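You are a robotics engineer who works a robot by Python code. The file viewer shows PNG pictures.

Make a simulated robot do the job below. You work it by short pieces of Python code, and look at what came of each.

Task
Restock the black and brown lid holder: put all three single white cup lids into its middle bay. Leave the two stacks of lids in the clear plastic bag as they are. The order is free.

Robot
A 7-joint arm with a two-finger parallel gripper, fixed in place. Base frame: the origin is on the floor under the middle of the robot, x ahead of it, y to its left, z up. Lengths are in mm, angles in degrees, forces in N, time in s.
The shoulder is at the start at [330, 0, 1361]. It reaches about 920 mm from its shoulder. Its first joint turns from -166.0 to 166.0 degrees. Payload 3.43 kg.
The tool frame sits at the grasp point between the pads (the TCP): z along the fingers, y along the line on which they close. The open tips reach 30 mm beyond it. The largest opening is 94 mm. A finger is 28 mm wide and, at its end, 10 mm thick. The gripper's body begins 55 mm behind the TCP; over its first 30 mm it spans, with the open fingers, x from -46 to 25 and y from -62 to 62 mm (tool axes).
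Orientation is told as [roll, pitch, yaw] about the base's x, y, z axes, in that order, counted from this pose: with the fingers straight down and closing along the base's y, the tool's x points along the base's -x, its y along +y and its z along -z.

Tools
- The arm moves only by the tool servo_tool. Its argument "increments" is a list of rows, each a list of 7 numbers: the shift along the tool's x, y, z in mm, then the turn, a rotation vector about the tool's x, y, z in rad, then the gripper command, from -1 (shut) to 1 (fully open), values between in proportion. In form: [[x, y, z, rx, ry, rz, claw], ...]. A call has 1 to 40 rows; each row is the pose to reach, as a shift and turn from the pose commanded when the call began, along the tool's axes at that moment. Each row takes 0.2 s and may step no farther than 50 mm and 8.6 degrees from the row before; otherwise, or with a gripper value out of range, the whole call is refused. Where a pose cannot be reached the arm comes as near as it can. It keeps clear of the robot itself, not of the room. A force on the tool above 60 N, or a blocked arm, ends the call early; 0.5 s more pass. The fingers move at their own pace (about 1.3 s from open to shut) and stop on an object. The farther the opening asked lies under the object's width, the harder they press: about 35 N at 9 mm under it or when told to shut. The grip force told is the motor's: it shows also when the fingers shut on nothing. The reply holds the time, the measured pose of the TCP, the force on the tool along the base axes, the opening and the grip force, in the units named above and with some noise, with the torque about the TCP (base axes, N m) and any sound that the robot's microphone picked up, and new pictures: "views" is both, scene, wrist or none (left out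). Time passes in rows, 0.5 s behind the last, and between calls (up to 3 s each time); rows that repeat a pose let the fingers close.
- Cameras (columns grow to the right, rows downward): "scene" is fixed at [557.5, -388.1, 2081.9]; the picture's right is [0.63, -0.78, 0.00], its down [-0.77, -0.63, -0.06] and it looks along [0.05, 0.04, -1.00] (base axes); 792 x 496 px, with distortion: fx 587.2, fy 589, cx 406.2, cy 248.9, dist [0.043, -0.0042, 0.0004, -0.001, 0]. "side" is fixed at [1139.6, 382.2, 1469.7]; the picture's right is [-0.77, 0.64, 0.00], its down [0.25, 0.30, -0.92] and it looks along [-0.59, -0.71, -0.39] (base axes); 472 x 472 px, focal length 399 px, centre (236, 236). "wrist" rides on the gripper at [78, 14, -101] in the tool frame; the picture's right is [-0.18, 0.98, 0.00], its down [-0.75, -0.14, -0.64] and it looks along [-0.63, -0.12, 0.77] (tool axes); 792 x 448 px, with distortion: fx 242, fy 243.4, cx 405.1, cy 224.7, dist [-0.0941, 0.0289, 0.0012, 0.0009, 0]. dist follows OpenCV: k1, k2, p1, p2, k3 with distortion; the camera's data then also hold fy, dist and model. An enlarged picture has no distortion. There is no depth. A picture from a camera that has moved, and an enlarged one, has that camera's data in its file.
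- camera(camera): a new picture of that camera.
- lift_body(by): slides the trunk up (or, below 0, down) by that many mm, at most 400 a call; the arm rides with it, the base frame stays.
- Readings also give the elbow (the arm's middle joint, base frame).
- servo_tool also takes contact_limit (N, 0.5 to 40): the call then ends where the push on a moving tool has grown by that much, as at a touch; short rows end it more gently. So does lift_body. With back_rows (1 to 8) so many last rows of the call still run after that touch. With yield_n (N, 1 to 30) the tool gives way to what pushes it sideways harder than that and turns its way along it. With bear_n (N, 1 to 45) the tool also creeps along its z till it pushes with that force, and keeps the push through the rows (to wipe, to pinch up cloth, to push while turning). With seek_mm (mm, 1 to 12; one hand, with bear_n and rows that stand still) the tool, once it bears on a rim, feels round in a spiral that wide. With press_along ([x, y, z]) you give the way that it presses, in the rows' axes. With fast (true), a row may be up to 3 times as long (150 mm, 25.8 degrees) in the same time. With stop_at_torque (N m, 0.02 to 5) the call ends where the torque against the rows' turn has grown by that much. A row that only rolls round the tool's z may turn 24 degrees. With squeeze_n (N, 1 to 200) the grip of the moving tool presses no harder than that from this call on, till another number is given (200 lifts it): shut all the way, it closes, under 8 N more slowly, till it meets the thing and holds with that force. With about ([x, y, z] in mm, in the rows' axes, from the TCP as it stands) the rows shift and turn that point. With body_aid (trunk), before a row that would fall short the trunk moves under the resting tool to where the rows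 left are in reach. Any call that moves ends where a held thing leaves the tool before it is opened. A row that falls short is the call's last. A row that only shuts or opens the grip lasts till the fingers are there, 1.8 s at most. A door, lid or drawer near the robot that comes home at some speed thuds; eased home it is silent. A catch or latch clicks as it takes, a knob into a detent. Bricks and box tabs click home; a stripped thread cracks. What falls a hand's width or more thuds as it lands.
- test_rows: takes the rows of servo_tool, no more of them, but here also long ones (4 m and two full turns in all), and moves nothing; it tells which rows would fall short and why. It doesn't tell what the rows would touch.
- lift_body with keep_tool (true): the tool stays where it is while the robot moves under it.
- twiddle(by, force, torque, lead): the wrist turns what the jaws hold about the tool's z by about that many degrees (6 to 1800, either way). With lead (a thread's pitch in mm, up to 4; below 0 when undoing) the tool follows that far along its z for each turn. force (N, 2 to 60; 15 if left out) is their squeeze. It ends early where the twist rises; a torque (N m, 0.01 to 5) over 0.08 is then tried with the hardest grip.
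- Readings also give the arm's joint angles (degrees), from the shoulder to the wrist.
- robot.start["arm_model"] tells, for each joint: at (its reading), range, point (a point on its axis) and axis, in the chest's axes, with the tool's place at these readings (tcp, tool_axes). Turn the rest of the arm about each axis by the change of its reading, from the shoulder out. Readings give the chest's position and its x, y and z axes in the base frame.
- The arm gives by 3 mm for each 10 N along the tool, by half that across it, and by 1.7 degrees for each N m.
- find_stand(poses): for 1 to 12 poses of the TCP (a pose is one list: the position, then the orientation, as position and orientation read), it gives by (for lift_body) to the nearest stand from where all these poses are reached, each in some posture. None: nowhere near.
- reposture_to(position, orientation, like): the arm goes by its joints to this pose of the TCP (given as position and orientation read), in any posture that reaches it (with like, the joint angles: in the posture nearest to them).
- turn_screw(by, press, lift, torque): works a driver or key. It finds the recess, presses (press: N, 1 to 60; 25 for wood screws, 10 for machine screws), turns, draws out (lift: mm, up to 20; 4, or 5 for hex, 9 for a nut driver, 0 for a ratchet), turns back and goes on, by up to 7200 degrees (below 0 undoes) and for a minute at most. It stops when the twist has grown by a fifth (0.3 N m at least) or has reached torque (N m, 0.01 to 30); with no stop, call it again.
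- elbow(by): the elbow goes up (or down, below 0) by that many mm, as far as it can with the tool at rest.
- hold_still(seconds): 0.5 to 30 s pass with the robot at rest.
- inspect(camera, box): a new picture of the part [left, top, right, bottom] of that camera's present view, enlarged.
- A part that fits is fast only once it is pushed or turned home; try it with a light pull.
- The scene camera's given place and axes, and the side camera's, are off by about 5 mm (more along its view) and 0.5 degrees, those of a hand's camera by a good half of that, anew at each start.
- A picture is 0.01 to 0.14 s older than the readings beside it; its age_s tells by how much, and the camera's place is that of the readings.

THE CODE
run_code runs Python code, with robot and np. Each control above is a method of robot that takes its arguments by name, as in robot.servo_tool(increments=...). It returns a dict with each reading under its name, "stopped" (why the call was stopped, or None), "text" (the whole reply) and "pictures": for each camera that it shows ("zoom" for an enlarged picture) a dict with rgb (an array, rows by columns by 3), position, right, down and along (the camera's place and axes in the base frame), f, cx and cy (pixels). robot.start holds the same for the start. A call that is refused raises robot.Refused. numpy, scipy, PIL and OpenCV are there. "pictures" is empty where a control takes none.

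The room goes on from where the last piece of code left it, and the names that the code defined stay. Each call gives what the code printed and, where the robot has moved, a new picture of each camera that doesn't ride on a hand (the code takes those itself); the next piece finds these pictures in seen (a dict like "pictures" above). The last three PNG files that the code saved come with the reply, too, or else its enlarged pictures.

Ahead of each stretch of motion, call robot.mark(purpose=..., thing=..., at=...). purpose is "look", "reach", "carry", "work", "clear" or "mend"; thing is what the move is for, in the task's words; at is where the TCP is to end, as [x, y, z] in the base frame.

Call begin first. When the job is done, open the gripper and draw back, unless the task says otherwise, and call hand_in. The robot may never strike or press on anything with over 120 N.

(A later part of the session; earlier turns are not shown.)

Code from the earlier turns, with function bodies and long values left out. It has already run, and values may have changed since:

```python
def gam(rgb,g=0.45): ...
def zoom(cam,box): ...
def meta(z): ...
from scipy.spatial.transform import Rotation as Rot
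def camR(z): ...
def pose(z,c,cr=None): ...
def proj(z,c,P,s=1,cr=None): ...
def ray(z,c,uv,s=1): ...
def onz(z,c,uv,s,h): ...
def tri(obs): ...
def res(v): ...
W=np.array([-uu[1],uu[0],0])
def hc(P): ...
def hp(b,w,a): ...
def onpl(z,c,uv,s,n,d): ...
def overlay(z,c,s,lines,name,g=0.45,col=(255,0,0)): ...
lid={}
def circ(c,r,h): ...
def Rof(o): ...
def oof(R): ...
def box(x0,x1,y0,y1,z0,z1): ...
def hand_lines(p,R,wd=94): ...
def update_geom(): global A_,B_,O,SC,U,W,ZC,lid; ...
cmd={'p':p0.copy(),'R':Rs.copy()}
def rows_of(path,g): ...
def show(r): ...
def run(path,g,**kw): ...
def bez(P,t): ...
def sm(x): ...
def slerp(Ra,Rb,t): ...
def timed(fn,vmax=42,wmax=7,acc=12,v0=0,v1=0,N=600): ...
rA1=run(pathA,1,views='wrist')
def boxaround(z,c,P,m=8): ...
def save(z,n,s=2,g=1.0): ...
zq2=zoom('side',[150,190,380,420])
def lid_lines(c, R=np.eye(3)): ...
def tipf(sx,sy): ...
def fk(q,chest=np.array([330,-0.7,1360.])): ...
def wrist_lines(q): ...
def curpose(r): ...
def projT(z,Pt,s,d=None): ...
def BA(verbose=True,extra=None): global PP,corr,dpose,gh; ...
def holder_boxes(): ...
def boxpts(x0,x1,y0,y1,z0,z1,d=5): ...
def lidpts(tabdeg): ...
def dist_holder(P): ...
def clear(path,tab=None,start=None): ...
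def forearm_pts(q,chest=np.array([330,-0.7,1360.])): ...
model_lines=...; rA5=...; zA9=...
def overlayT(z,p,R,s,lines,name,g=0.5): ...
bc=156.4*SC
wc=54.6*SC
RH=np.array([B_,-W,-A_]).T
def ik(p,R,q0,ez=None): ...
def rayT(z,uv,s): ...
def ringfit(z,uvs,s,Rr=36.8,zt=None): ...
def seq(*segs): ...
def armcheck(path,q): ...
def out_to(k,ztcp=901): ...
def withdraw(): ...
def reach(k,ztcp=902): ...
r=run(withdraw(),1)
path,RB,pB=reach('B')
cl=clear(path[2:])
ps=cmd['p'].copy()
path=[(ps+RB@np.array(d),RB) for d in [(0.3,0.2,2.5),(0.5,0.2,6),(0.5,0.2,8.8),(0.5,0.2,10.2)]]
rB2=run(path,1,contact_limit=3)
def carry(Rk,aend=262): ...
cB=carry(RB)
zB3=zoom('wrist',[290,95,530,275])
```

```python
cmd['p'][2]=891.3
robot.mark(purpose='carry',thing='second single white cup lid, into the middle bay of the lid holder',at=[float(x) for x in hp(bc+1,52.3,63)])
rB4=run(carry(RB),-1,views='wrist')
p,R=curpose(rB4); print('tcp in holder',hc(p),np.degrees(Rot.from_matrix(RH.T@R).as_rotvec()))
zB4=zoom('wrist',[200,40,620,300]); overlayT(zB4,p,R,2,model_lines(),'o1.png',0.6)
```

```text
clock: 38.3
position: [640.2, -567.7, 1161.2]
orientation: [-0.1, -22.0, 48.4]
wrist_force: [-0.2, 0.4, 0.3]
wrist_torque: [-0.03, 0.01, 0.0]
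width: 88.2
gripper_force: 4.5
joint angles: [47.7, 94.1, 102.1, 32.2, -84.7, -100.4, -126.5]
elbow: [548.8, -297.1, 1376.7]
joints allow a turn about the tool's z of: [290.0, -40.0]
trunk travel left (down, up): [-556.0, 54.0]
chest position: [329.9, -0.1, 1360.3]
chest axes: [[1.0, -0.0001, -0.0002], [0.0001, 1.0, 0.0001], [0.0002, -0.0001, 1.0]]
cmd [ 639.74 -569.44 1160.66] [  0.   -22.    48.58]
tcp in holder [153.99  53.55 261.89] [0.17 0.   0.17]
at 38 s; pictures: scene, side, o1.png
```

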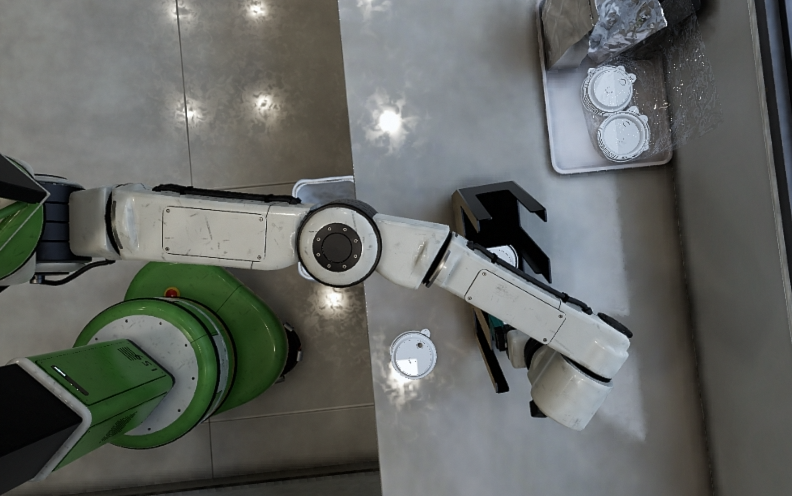

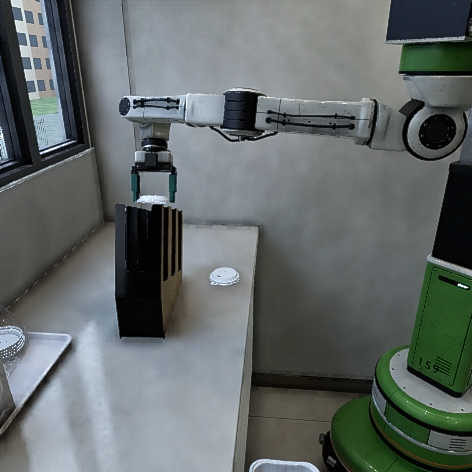

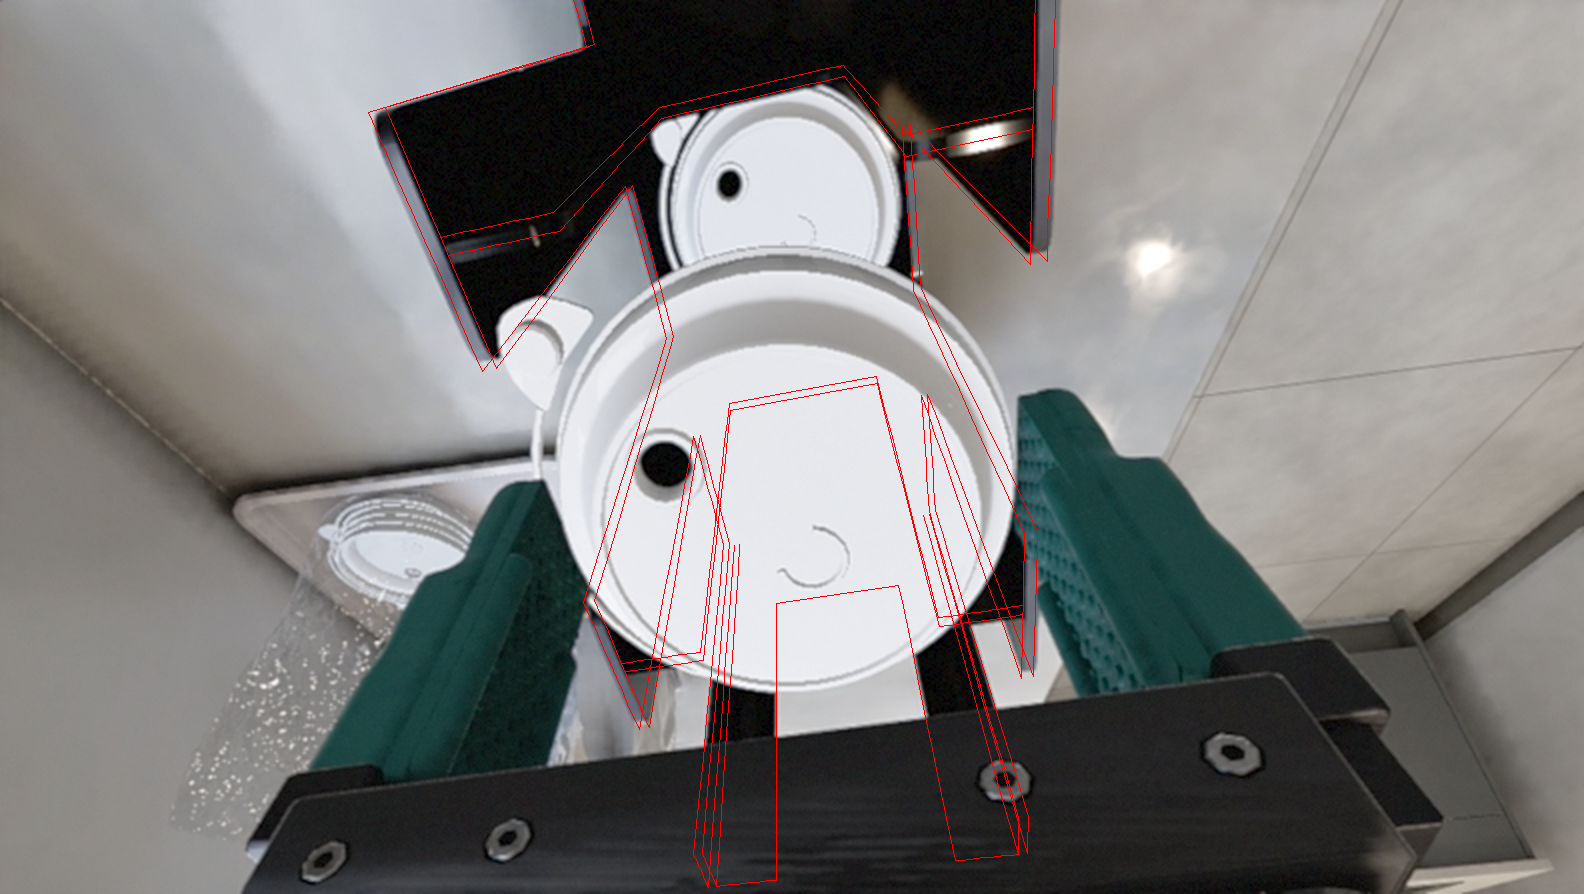

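```python
def lower(wend,aend=63,db=1.0):
    ps=cmd['p'].copy(); tg=hp(bc+0.3,(wc*2+wend)/3,102)
    r=run(timed(lambda t:(ps+(tg-ps)*t,RH),vmax=16,acc=5),-1)
    print('tcp in holder',hc(np.array(r['position'])))
    q=ik(hp(bc,wc,aend),RH,np.array(r['joint angles'])); d=dist_holder(forearm_pts(q)); print('forearm',d)
    if r['stopped'] or d<10: return r
    ps=cmd['p'].copy()
    r=run(timed(lambda t:(bez([ps,hp(bc+db,wend,88),hp(bc+db,wend,aend)],t),RH),vmax=5,acc=4),-1,contact_limit=3,views='wrist')
    print('tcp in holder',hc(np.array(r['position']))); return r
rB5=lower(52.3)
p,R=curpose(rB5); zB5=zoom('wrist',[200,40,620,300]); overlayT(zB5,p,R,2,model_lines(),'o1.png',0.6)
```

```text
clock: 41.3
position: [680.6, -523.0, 1012.0]
orientation: [0.0, -22.0, 48.4]
wrist_force: [0.0, -0.1, 0.9]
wrist_torque: [0.03, -0.02, -0.01]
width: 88.2
gripper_force: 5.3
joint angles: [41.7, 83.1, 108.1, 35.5, -83.0, -87.3, -128.1]
elbow: [577.6, -270.3, 1305.6]
joints allow a turn about the tool's z of: [300.0, -40.0]
trunk travel left (down, up): [-556.0, 54.0]
chest position: [330.0, -0.1, 1360.9]
chest axes: [[1.0, 0.0, -0.0002], [0.0, 1.0, 0.0001], [0.0002, -0.0001, 1.0]]
cmd [ 678.69 -524.25 1012.2 ] [  0.   -22.    48.58]
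tcp in holder [154.02  54.27 100.99]
forearm 15.004014627972452
clock: 43.7
position: [687.5, -513.6, 974.7]
orientation: [-0.1, -22.0, 48.4]
wrist_force: [0.0, 0.0, 0.3]
wrist_torque: [0.0, -0.01, 0.04]
width: 88.2
gripper_force: 4.9
joint angles: [41.4, 79.6, 107.9, 33.3, -80.9, -84.3, -127.1]
elbow: [579.8, -269.1, 1283.2]
joints allow a turn about the tool's z of: [300.0, -40.0]
trunk travel left (down, up): [-556.0, 54.0]
chest position: [330.0, 0.0, 1360.9]
chest axes: [[1.0, 0.0, -0.0002], [0.0, 1.0, 0.0001], [0.0002, -0.0001, 1.0]]
cmd [ 686.91 -512.88  975.78] [  0.   -22.    48.58]
tcp in holder [157.22  53.22  62.05]
at 44 s; pictures: scene, side, o1.png
```

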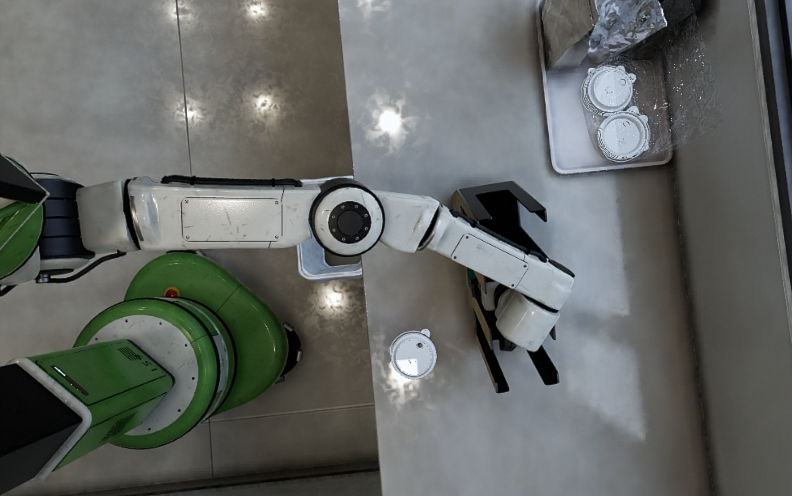

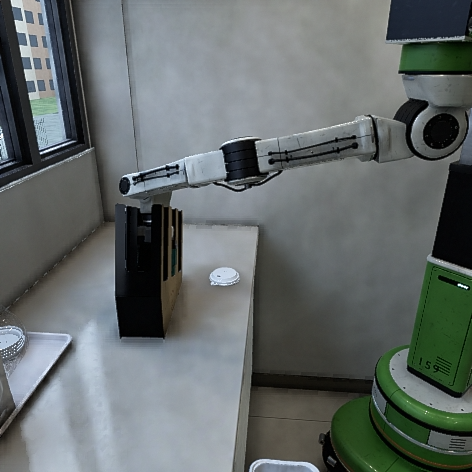

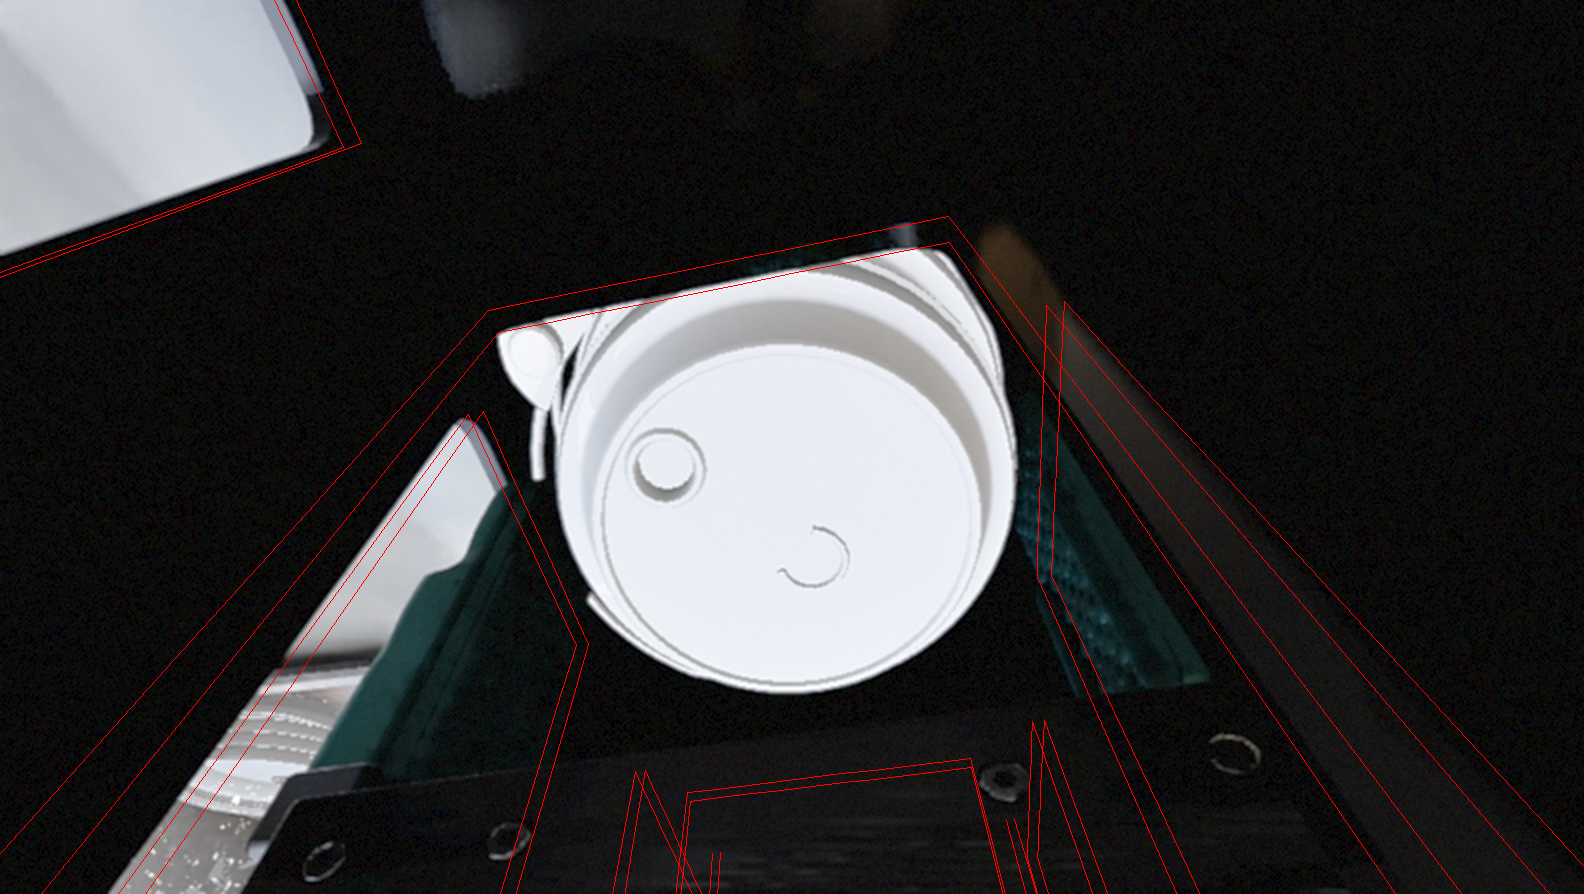

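```python
robot.mark(purpose='clear',thing='second single white cup lid in the middle bay',at=[float(x) for x in hp(bc,wc,262)])
rB6=run([(cmd['p'],RH)],1,views='wrist')
p,R=curpose(rB6); print('tcp in holder',hc(p))
zB6=zoom('wrist',[280,70,540,230]); save(zB6,'o1.png',2,1.0)
RC=Rof([0,0,(lid['C']['tab']+45+180)%180-90]); pC=np.array([*lid['C']['c'][:2],891.])
for ez in (1170,1200,1230,1260,1290):
    q=ik(pC,RC,np.array([34.14,70.89,106.06,72.55,-75.57,-69.65,-79.08]),ez); print(ez,fk(q)[2][3],round(dist_holder(forearm_pts(q)),1))
```

```text
clock: 44.2
position: [687.6, -513.7, 975.2]
orientation: [0.0, -22.0, 48.4]
wrist_force: [-0.1, -0.1, -0.1]
mean force: [-0.02, -0.1, -0.09]
wrist_torque: [0.04, 0.0, 0.02]
width: 94.1
gripper_force: 0.1
joint angles: [41.4, 79.7, 107.9, 33.2, -80.9, -84.4, -127.1]
elbow: [577.6, -268.3, 1284.7]
joints allow a turn about the tool's z of: [300.0, -40.0]
trunk travel left (down, up): [-556.0, 54.0]
chest position: [330.0, 0.0, 1360.9]
chest axes: [[1.0, 0.0, -0.0002], [0.0, 1.0, 0.0001], [0.0002, -0.0001, 1.0]]
cmd [ 686.91 -512.88  975.78] [  0.   -22.    48.58]
tcp in holder [157.05  53.36  62.52]
1170 [ 580.94 -200.2  1170.02] 21.2
1200 [ 590.32 -214.05 1200.01] 23.2
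1230 [ 594.16 -229.22 1230.  ] 25.3
1260 [ 592.48 -245.71 1259.99] 26.6
1290 [ 584.82 -263.6  1289.98] 26.6
at 44 s; pictures: scene, side, o1.png
```

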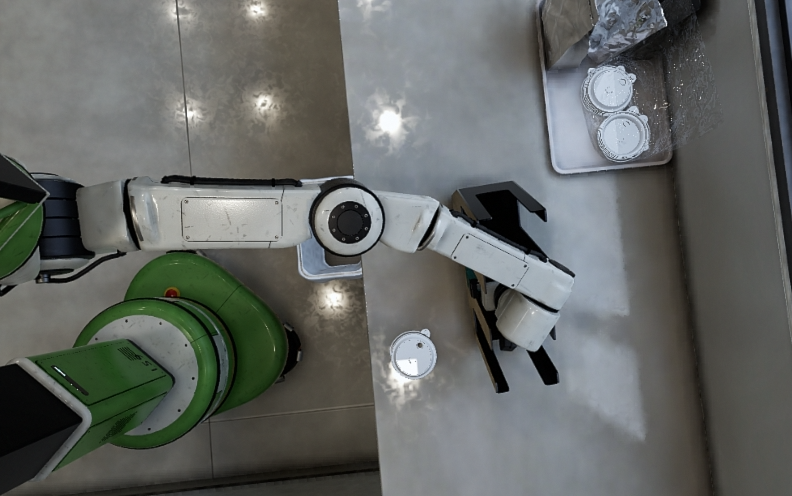

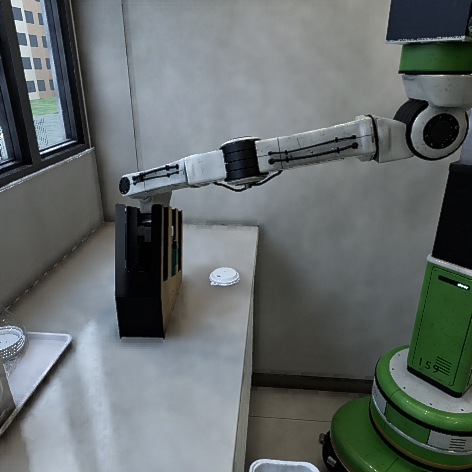

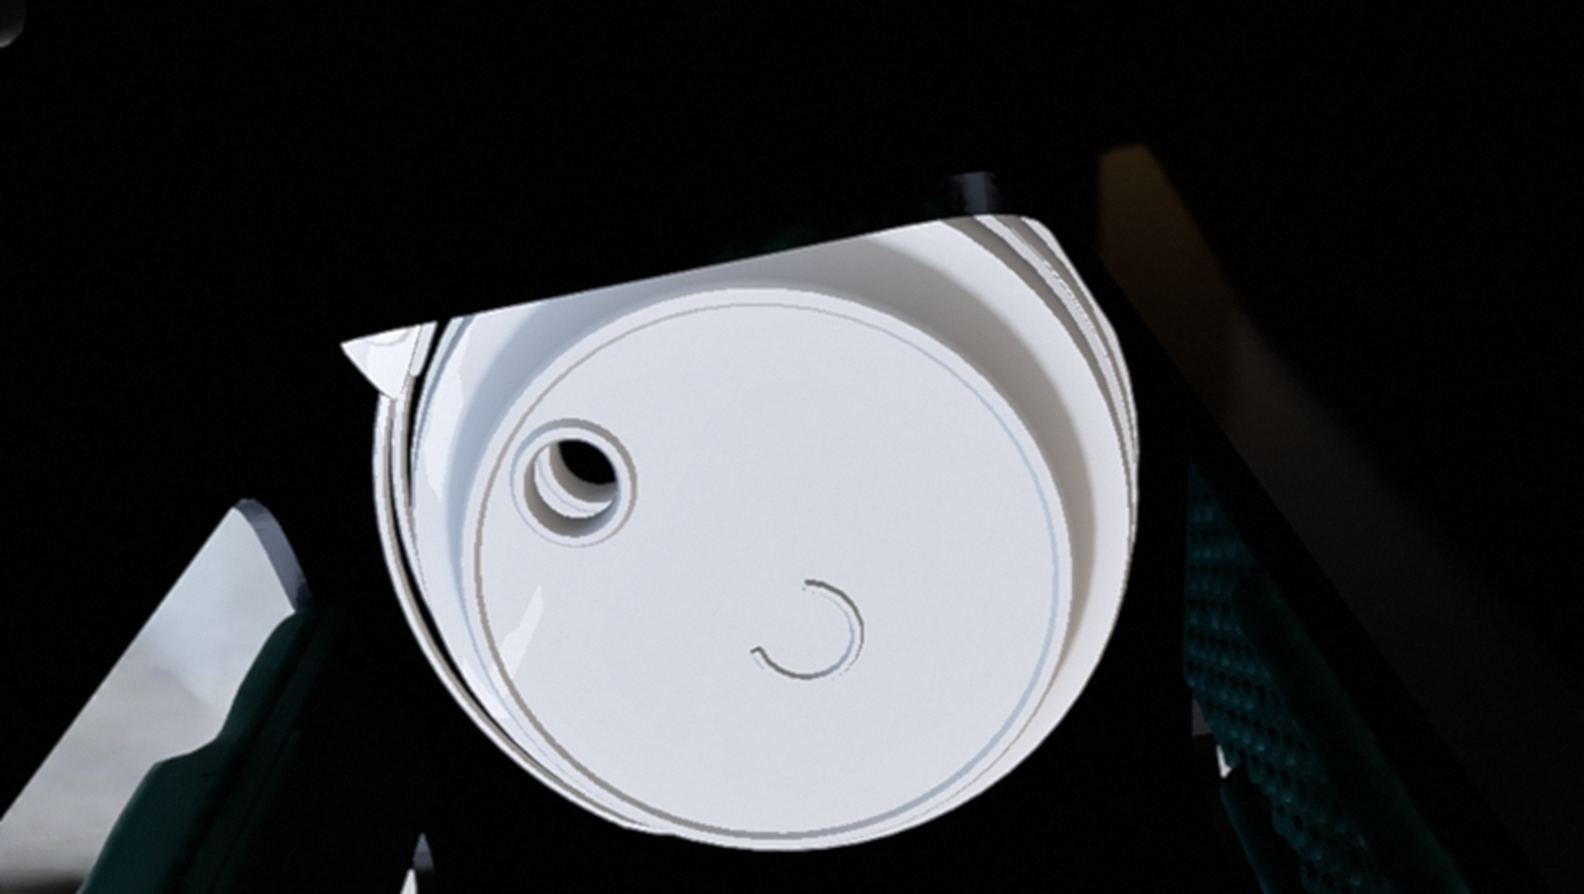

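```python
c,e=ringfit(zB6,[(461,580),(1072,570),(765,288),(780,846)],2); print(c,e,'top in holder',hc(p+R@c))
pp,RR,pts,axs=fk(rA1['joint angles'])
hs=np.arange(80,125,1.); d=[np.linalg.norm(proj(zq2,'side',pts[5]-h*axs[5],3)-(190,700)) for h in hs]; print('cap offset',hs[np.argmin(d)],min(d))
pp,RR,pts,axs=fk(rA5['joint angles'])
d=[np.linalg.norm(proj(zA9,'scene',pts[5]-h*axs[5],2)-(1406,747)) for h in hs]; print('cap offset',hs[np.argmin(d)],min(d))
M=np.array([axs[4],np.cross(axs[4],axs[5]),axs[5]]).T
overlay(zA9,'scene',2,[np.array(l,float)@M.T+pts[5] for l in box(-230,0,-34,34,-105,-36)],'o1.png',0.8)
sv=dict(cmd); cmd['p']=hp(bc,wc,262); pathC,RC,pC=reach('C'); cmd.update(sv)
print(len(pathC),clear(pathC[2:]),armcheck(pathC,rB4['joint angles'])); print(robot.test_rows(increments=rows_of(withdraw()+pathC,1))['text'])
```

```text
[ 1.65 -1.18 34.26] [-0.16 -0.16  0.18  0.14] top in holder [158.7   54.57  28.26]
cap offset 99.0 0.30312037618004506
cap offset 98.0 2.3466275930557714
22 {'fing': 48.3, 'body': 98.8, 'motor': 82.5, 'cam': 164.3, 'neck': 81.1} ([190.0, 198.0, 208.0, 219.0, 224.0, 226.0, 225.0, 222.0, 217.0, 209.0, 199.0, 187.0, 172.0, 153.0, 128.0, 105.0, 79.0, 49.0, 32.0, 25.0, 24.0, 24.0], array([ 34.  ,  70.68, 105.6 ,  72.69, -75.2 , -70.07, -79.04]), array([ 597.14, -224.62, 1228.1 ]))
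every row is in reach
at 44 s; pictures: scene, side, o1.png
```

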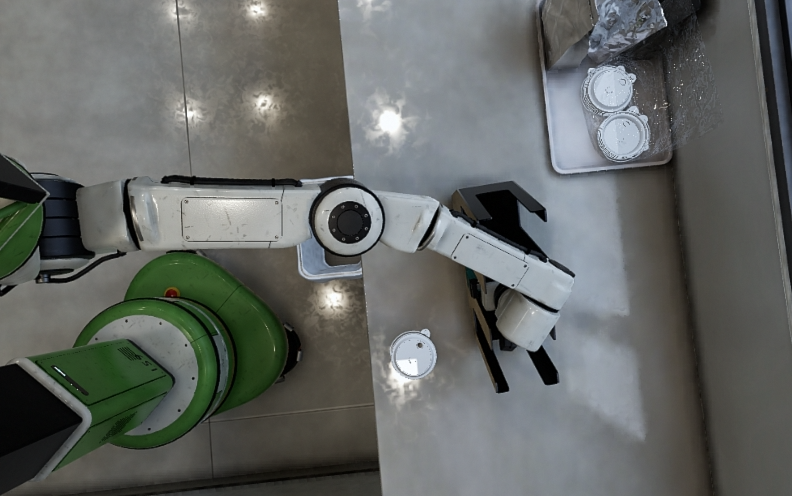

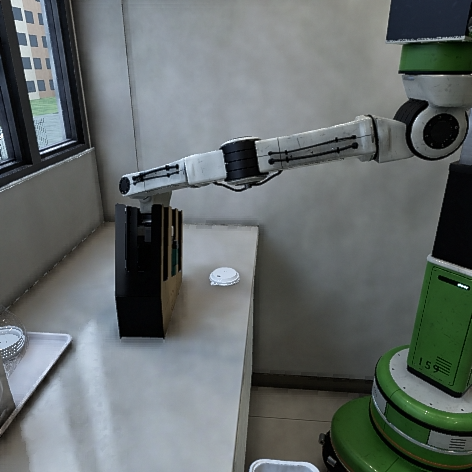

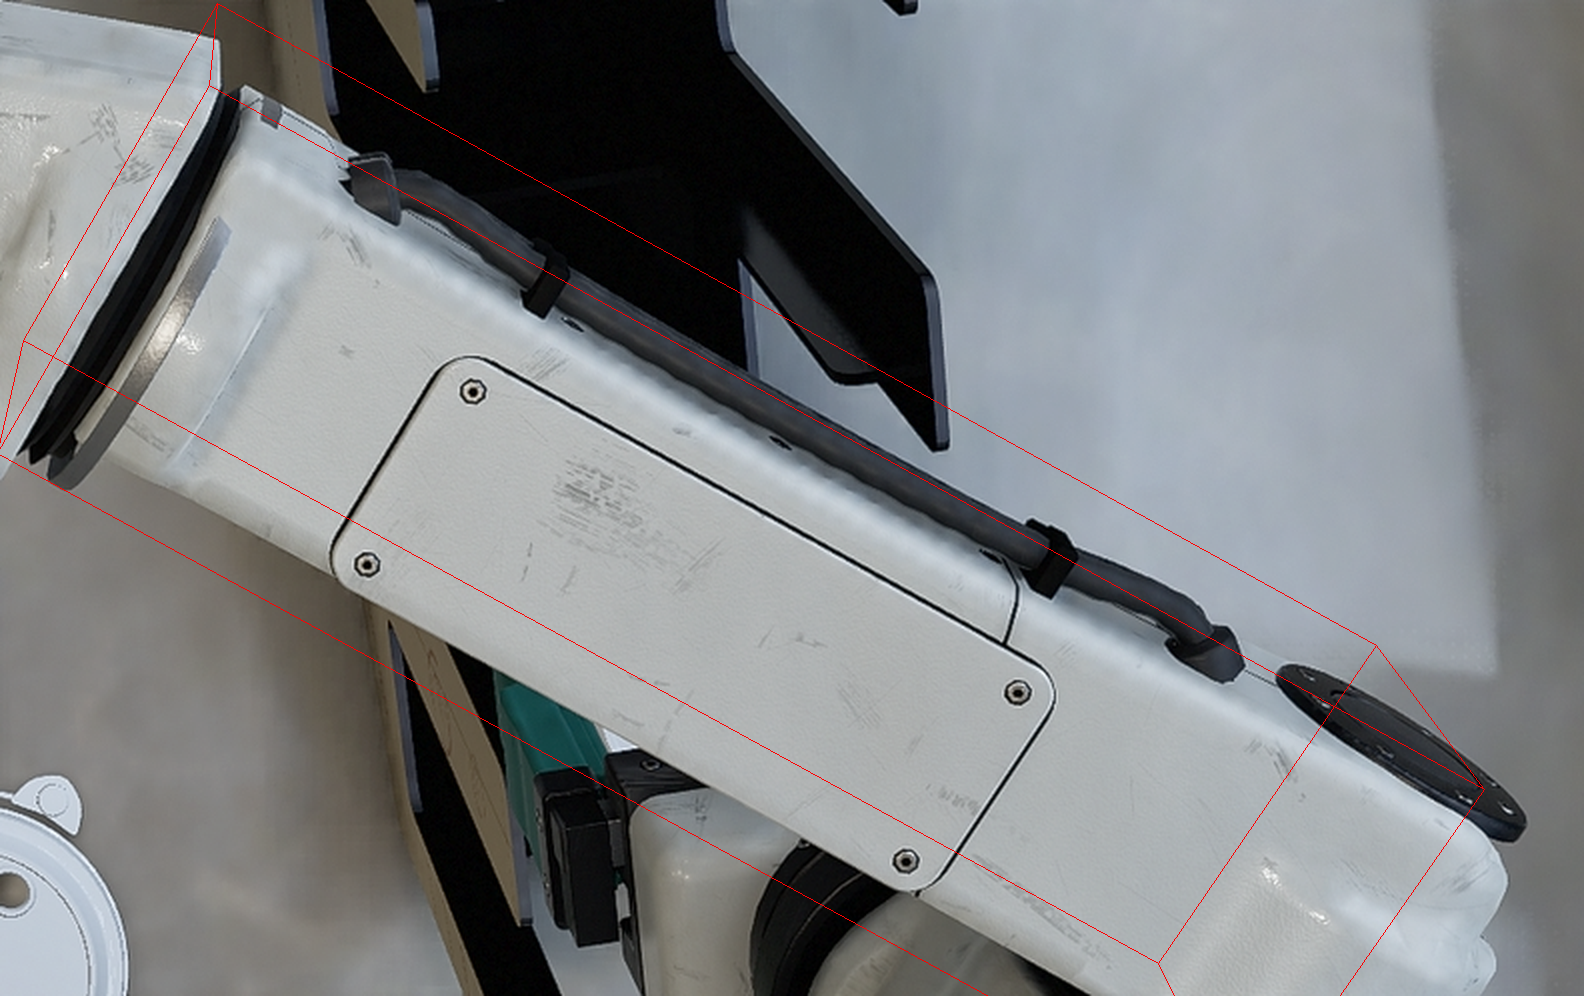

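```python
r=run(withdraw(),1)
path,RC,pC=reach('C')
if not r['stopped']:
    robot.mark(purpose='reach',thing='third single white cup lid',at=[float(pC[0]),float(pC[1]),892.0])
    rC1=run(path,1,views='wrist')
    print(dist_holder(forearm_pts(rC1['joint angles'],np.array(rC1['chest position']))))
    zC1=zoom('wrist',[290,95,530,275]); save(zC1,'o1.png')
    p,R=curpose(rC1); print(R.T@(lid['C']['c']-p))
    zC2=zoom('scene',[430,225,562,308]); save(zC2,'o2.png',2,0.8)
```

```text
clock: 47.4
position: [638.7, -569.6, 1160.5]
orientation: [0.1, -22.0, 48.5]
wrist_force: [0.2, -0.2, -0.7]
wrist_torque: [0.02, 0.03, -0.01]
width: 94.1
gripper_force: 0.0
joint angles: [47.8, 93.8, 101.5, 32.1, -84.2, -100.6, -126.5]
elbow: [549.5, -301.9, 1378.3]
joints allow a turn about the tool's z of: [290.0, -40.0]
trunk travel left (down, up): [-556.0, 54.0]
chest position: [330.0, 0.0, 1360.5]
chest axes: [[1.0, 0.0, -0.0002], [0.0, 1.0, 0.0001], [0.0002, -0.0001, 1.0]]
cmd [ 639.74 -569.44 1160.66] [  0.   -22.    48.58]
clock: 52.3
position: [456.4, -498.3, 900.3]
orientation: [0.1, 0.1, -33.2]
wrist_force: [-0.4, -0.5, 0.2]
wrist_torque: [0.02, -0.01, -0.01]
width: 94.1
gripper_force: 0.0
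joint angles: [34.8, 71.9, 107.7, 72.2, -77.2, -68.3, -79.1]
elbow: [596.5, -229.6, 1234.8]
joints allow a turn about the tool's z of: [250.0, -120.0]
trunk travel left (down, up): [-556.0, 54.0]
chest position: [329.9, -0.1, 1360.4]
chest axes: [[1.0, 0.0, -0.0001], [0.0, 1.0, 0.0001], [0.0001, -0.0001, 1.0]]
cmd [ 456.33 -497.86  902.  ] [  0.     0.   -32.94]
26.127812868197662
[ 0.25  0.28 24.37]
at 52 s; pictures: scene, side, o1.png, o2.png
```

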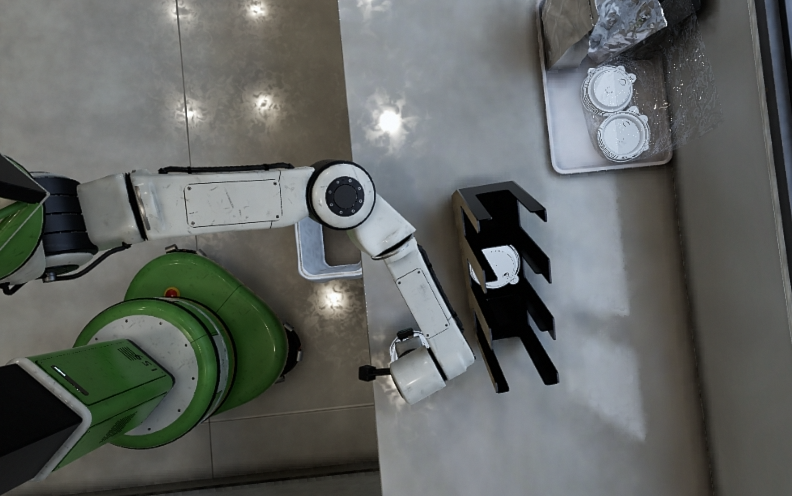

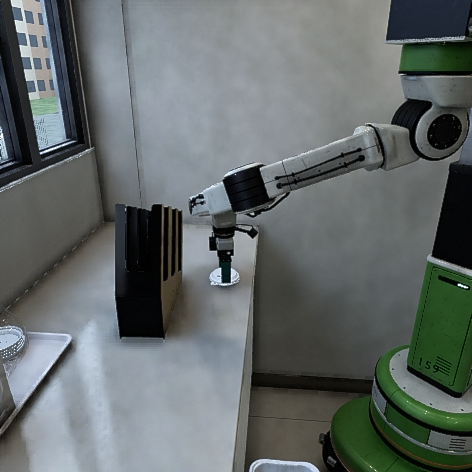

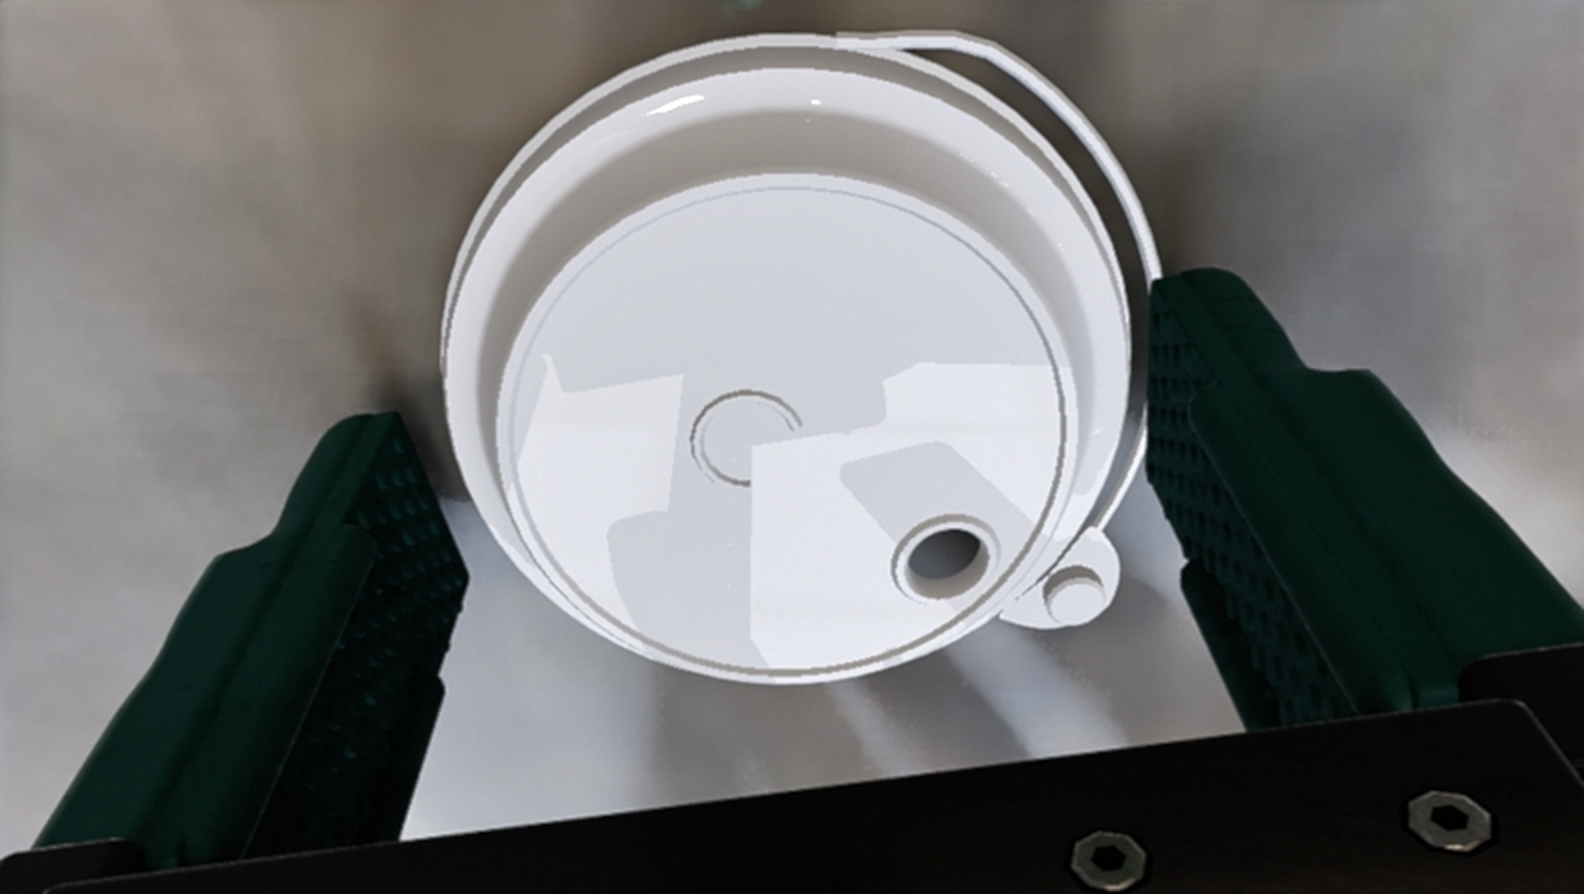

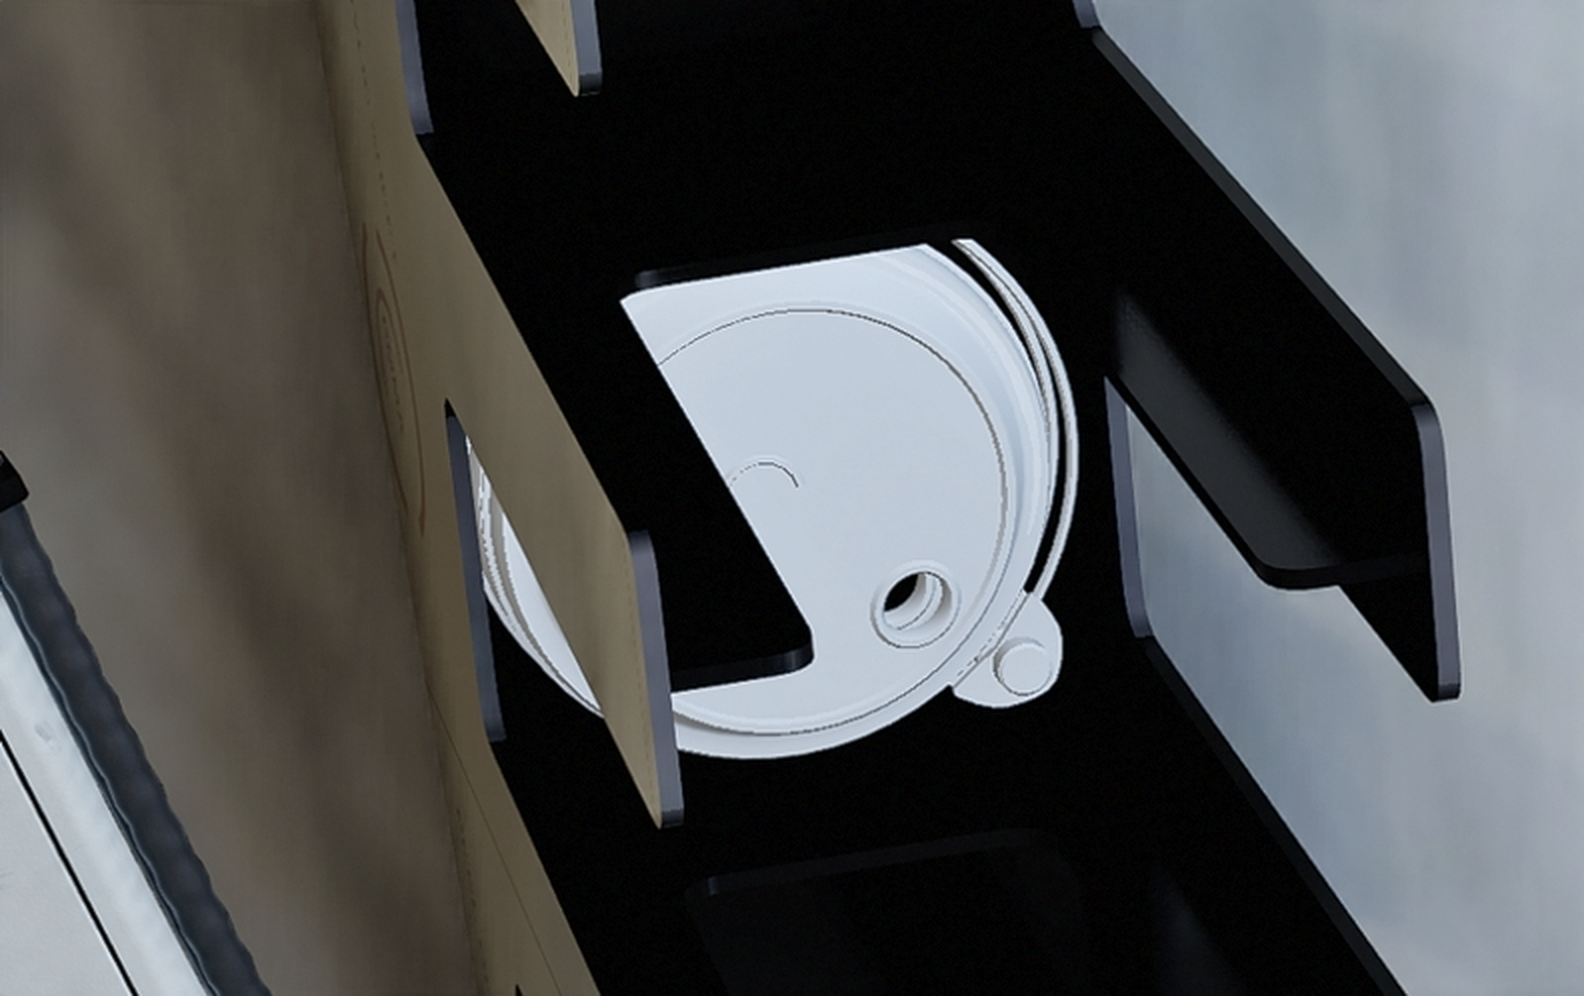

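```python
ps=cmd['p'].copy()
path=[(ps+RC@np.array(d),RC) for d in [(0,0.4,2.5),(0,0.5,5.8),(0,0.5,8.3),(0,0.5,9.6)]]
rC2=run(path,1,contact_limit=3)
if rC2['position'][2]<893:
    if rC2['stopped']: cmd['p']=np.r_[path[-1][0][:2],rC2['position'][2]+0.2]; cmd['R']=RC.copy()
    rC3=run([(cmd['p'],RC)],-1,squeeze_n=6,views='wrist')
zC3=zoom('wrist',[290,95,530,275]); save(zC3,'o1.png')
cC=carry(RC); print(len(cC),clear(cC[:-3],225),clear(cC,225),armcheck(cC,rC2['joint angles'])); print(robot.test_rows(increments=rows_of(cC,-1))['text'])
```

```text
clock: 53.6
position: [457.4, -497.2, 890.7]
orientation: [0.0, 0.1, -33.1]
wrist_force: [0.4, 0.2, 0.0]
wrist_torque: [0.01, -0.03, -0.02]
width: 94.1
gripper_force: 0.0
joint angles: [34.9, 71.0, 107.8, 71.1, -76.7, -67.8, -78.5]
elbow: [593.5, -231.6, 1230.1]
joints allow a turn about the tool's z of: [250.0, -120.0]
trunk travel left (down, up): [-556.0, 54.0]
chest position: [329.9, 0.0, 1360.4]
chest axes: [[1.0, 0.0, -0.0002], [0.0, 1.0, 0.0001], [0.0002, -0.0001, 1.0]]
cmd [ 456.6  -497.44  892.4 ] [  0.     0.   -32.94]
clock: 55.4
position: [457.9, -497.2, 890.5]
orientation: [0.3, 0.2, -33.1]
wrist_force: [-0.2, -0.1, -0.3]
mean force: [-0.32, 0.05, 0.64]
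wrist_torque: [0.01, -0.03, -0.01]
width: 88.5
gripper_force: 6.3
joint angles: [35.0, 71.0, 107.7, 70.9, -76.7, -68.0, -78.5]
elbow: [593.8, -228.9, 1228.4]
joints allow a turn about the tool's z of: [250.0, -120.0]
trunk travel left (down, up): [-556.0, 54.0]
chest position: [329.9, 0.0, 1360.4]
chest axes: [[1.0, 0.0, -0.0002], [0.0, 1.0, 0.0001], [0.0002, -0.0001, 1.0]]
cmd [ 456.6  -497.44  892.4 ] [  0.     0.   -32.94]
23 {'fing': 48.5, 'body': 99.0, 'motor': 82.6, 'cam': 164.3, 'neck': 80.4, 'lid': 44.1} {'fing': 21.2, 'body': 99.0, 'motor': 82.6, 'cam': 138.8, 'neck': 80.4, 'lid': 13.8} ([25.0, 24.0, 28.0, 41.0, 66.0, 98.0, 123.0, 148.0, 169.0, 186.0, 200.0, 212.0, 222.0, 229.0, 234.0, 237.0, 238.0, 235.0, 225.0, 213.0, 201.0, 193.0, 190.0], array([  48.04,   94.78,  104.91,   31.95,  -87.66,  -99.61, -126.53]), array([ 550.58, -300.55, 1381.65]))
every row is in reach
at 55 s; pictures: scene, side, o1.png
```

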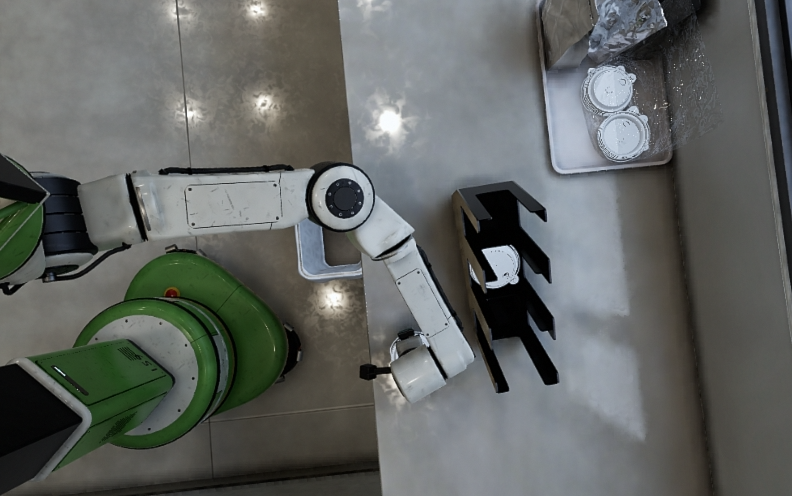

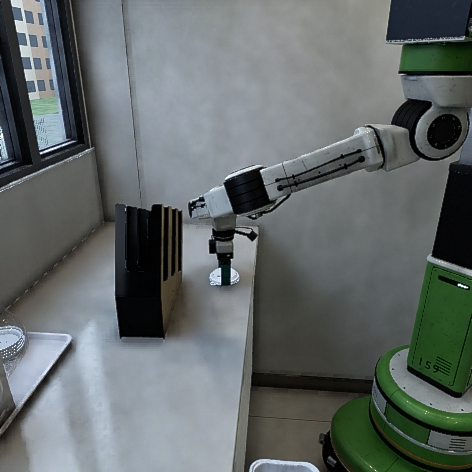

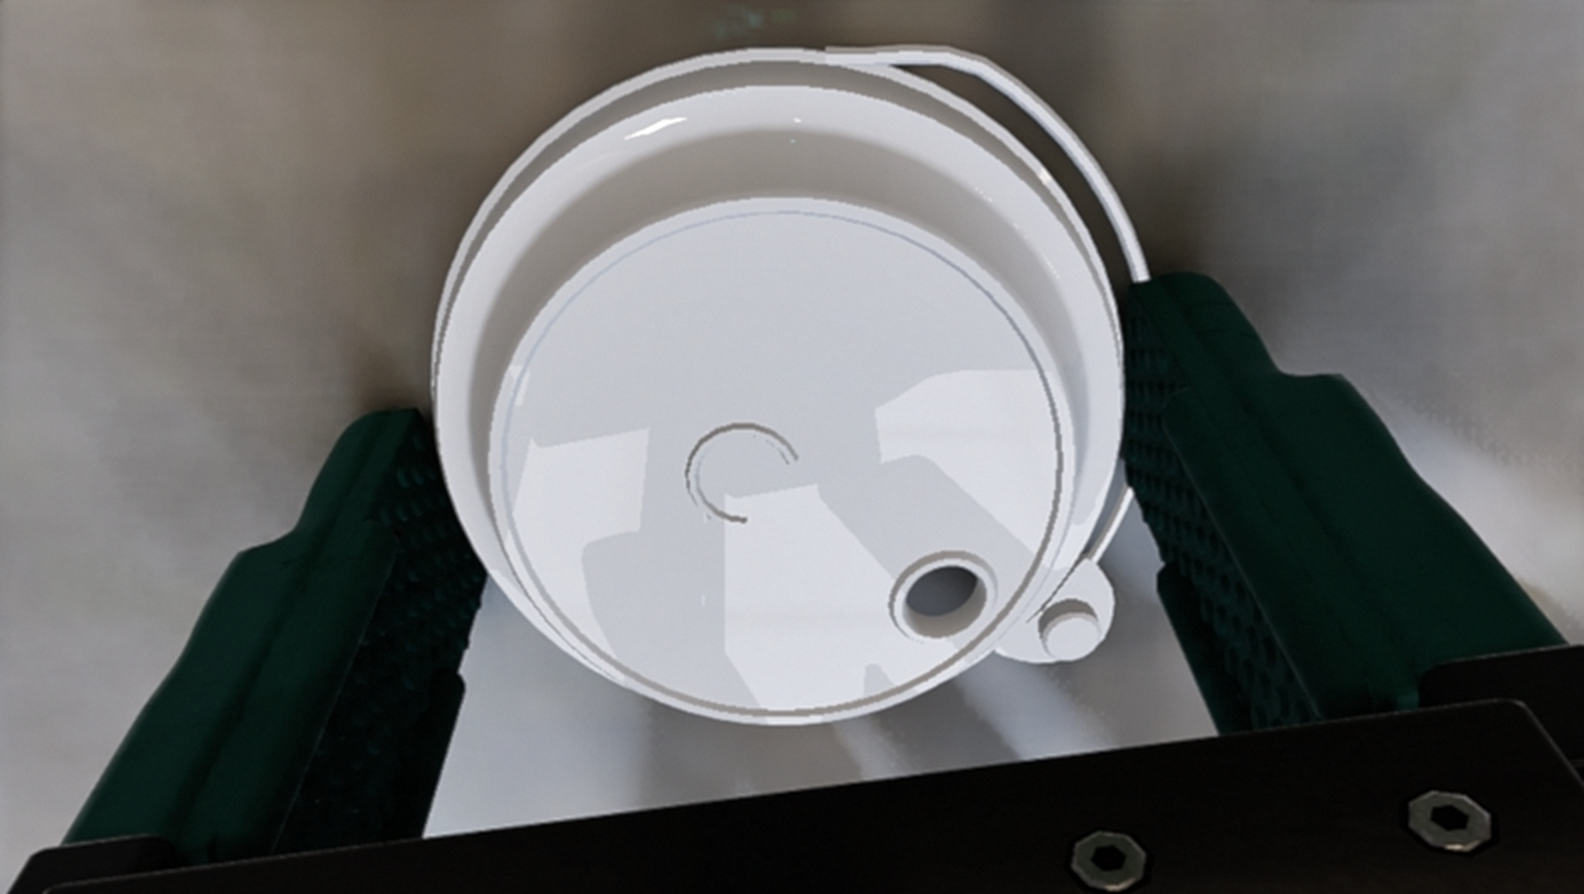

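```python
robot.mark(purpose='carry',thing='third single white cup lid, into the middle bay of the lid holder',at=[float(x) for x in hp(bc+0.7,55,63)])
rC4=run(carry(RC),-1,views='wrist')
p,R=curpose(rC4); print('tcp in holder',hc(p),np.degrees(Rot.from_matrix(RH.T@R).as_rotvec()))
zC4=zoom('wrist',[200,40,620,300]); overlayT(zC4,p,R,2,model_lines(),'o1.png',0.6)
```

```text
clock: 60.3
position: [640.6, -569.1, 1159.8]
orientation: [-0.1, -22.2, 48.5]
wrist_force: [0.2, -0.5, -0.2]
wrist_torque: [-0.01, -0.02, -0.01]
width: 88.1
gripper_force: 5.7
joint angles: [47.9, 93.9, 101.4, 32.1, -83.9, -100.6, -126.6]
elbow: [550.1, -302.7, 1378.8]
joints allow a turn about the tool's z of: [290.0, -40.0]
trunk travel left (down, up): [-556.0, 54.0]
chest position: [330.0, -0.1, 1360.6]
chest axes: [[1.0, 0.0, -0.0002], [0.0, 1.0, 0.0001], [0.0002, -0.0001, 1.0]]
cmd [ 639.74 -569.44 1160.66] [ -0.   -22.    48.58]
tcp in holder [155.24  54.77 260.89] [ 0.13 -0.2   0.07]
at 60 s; pictures: scene, side, o1.png
```

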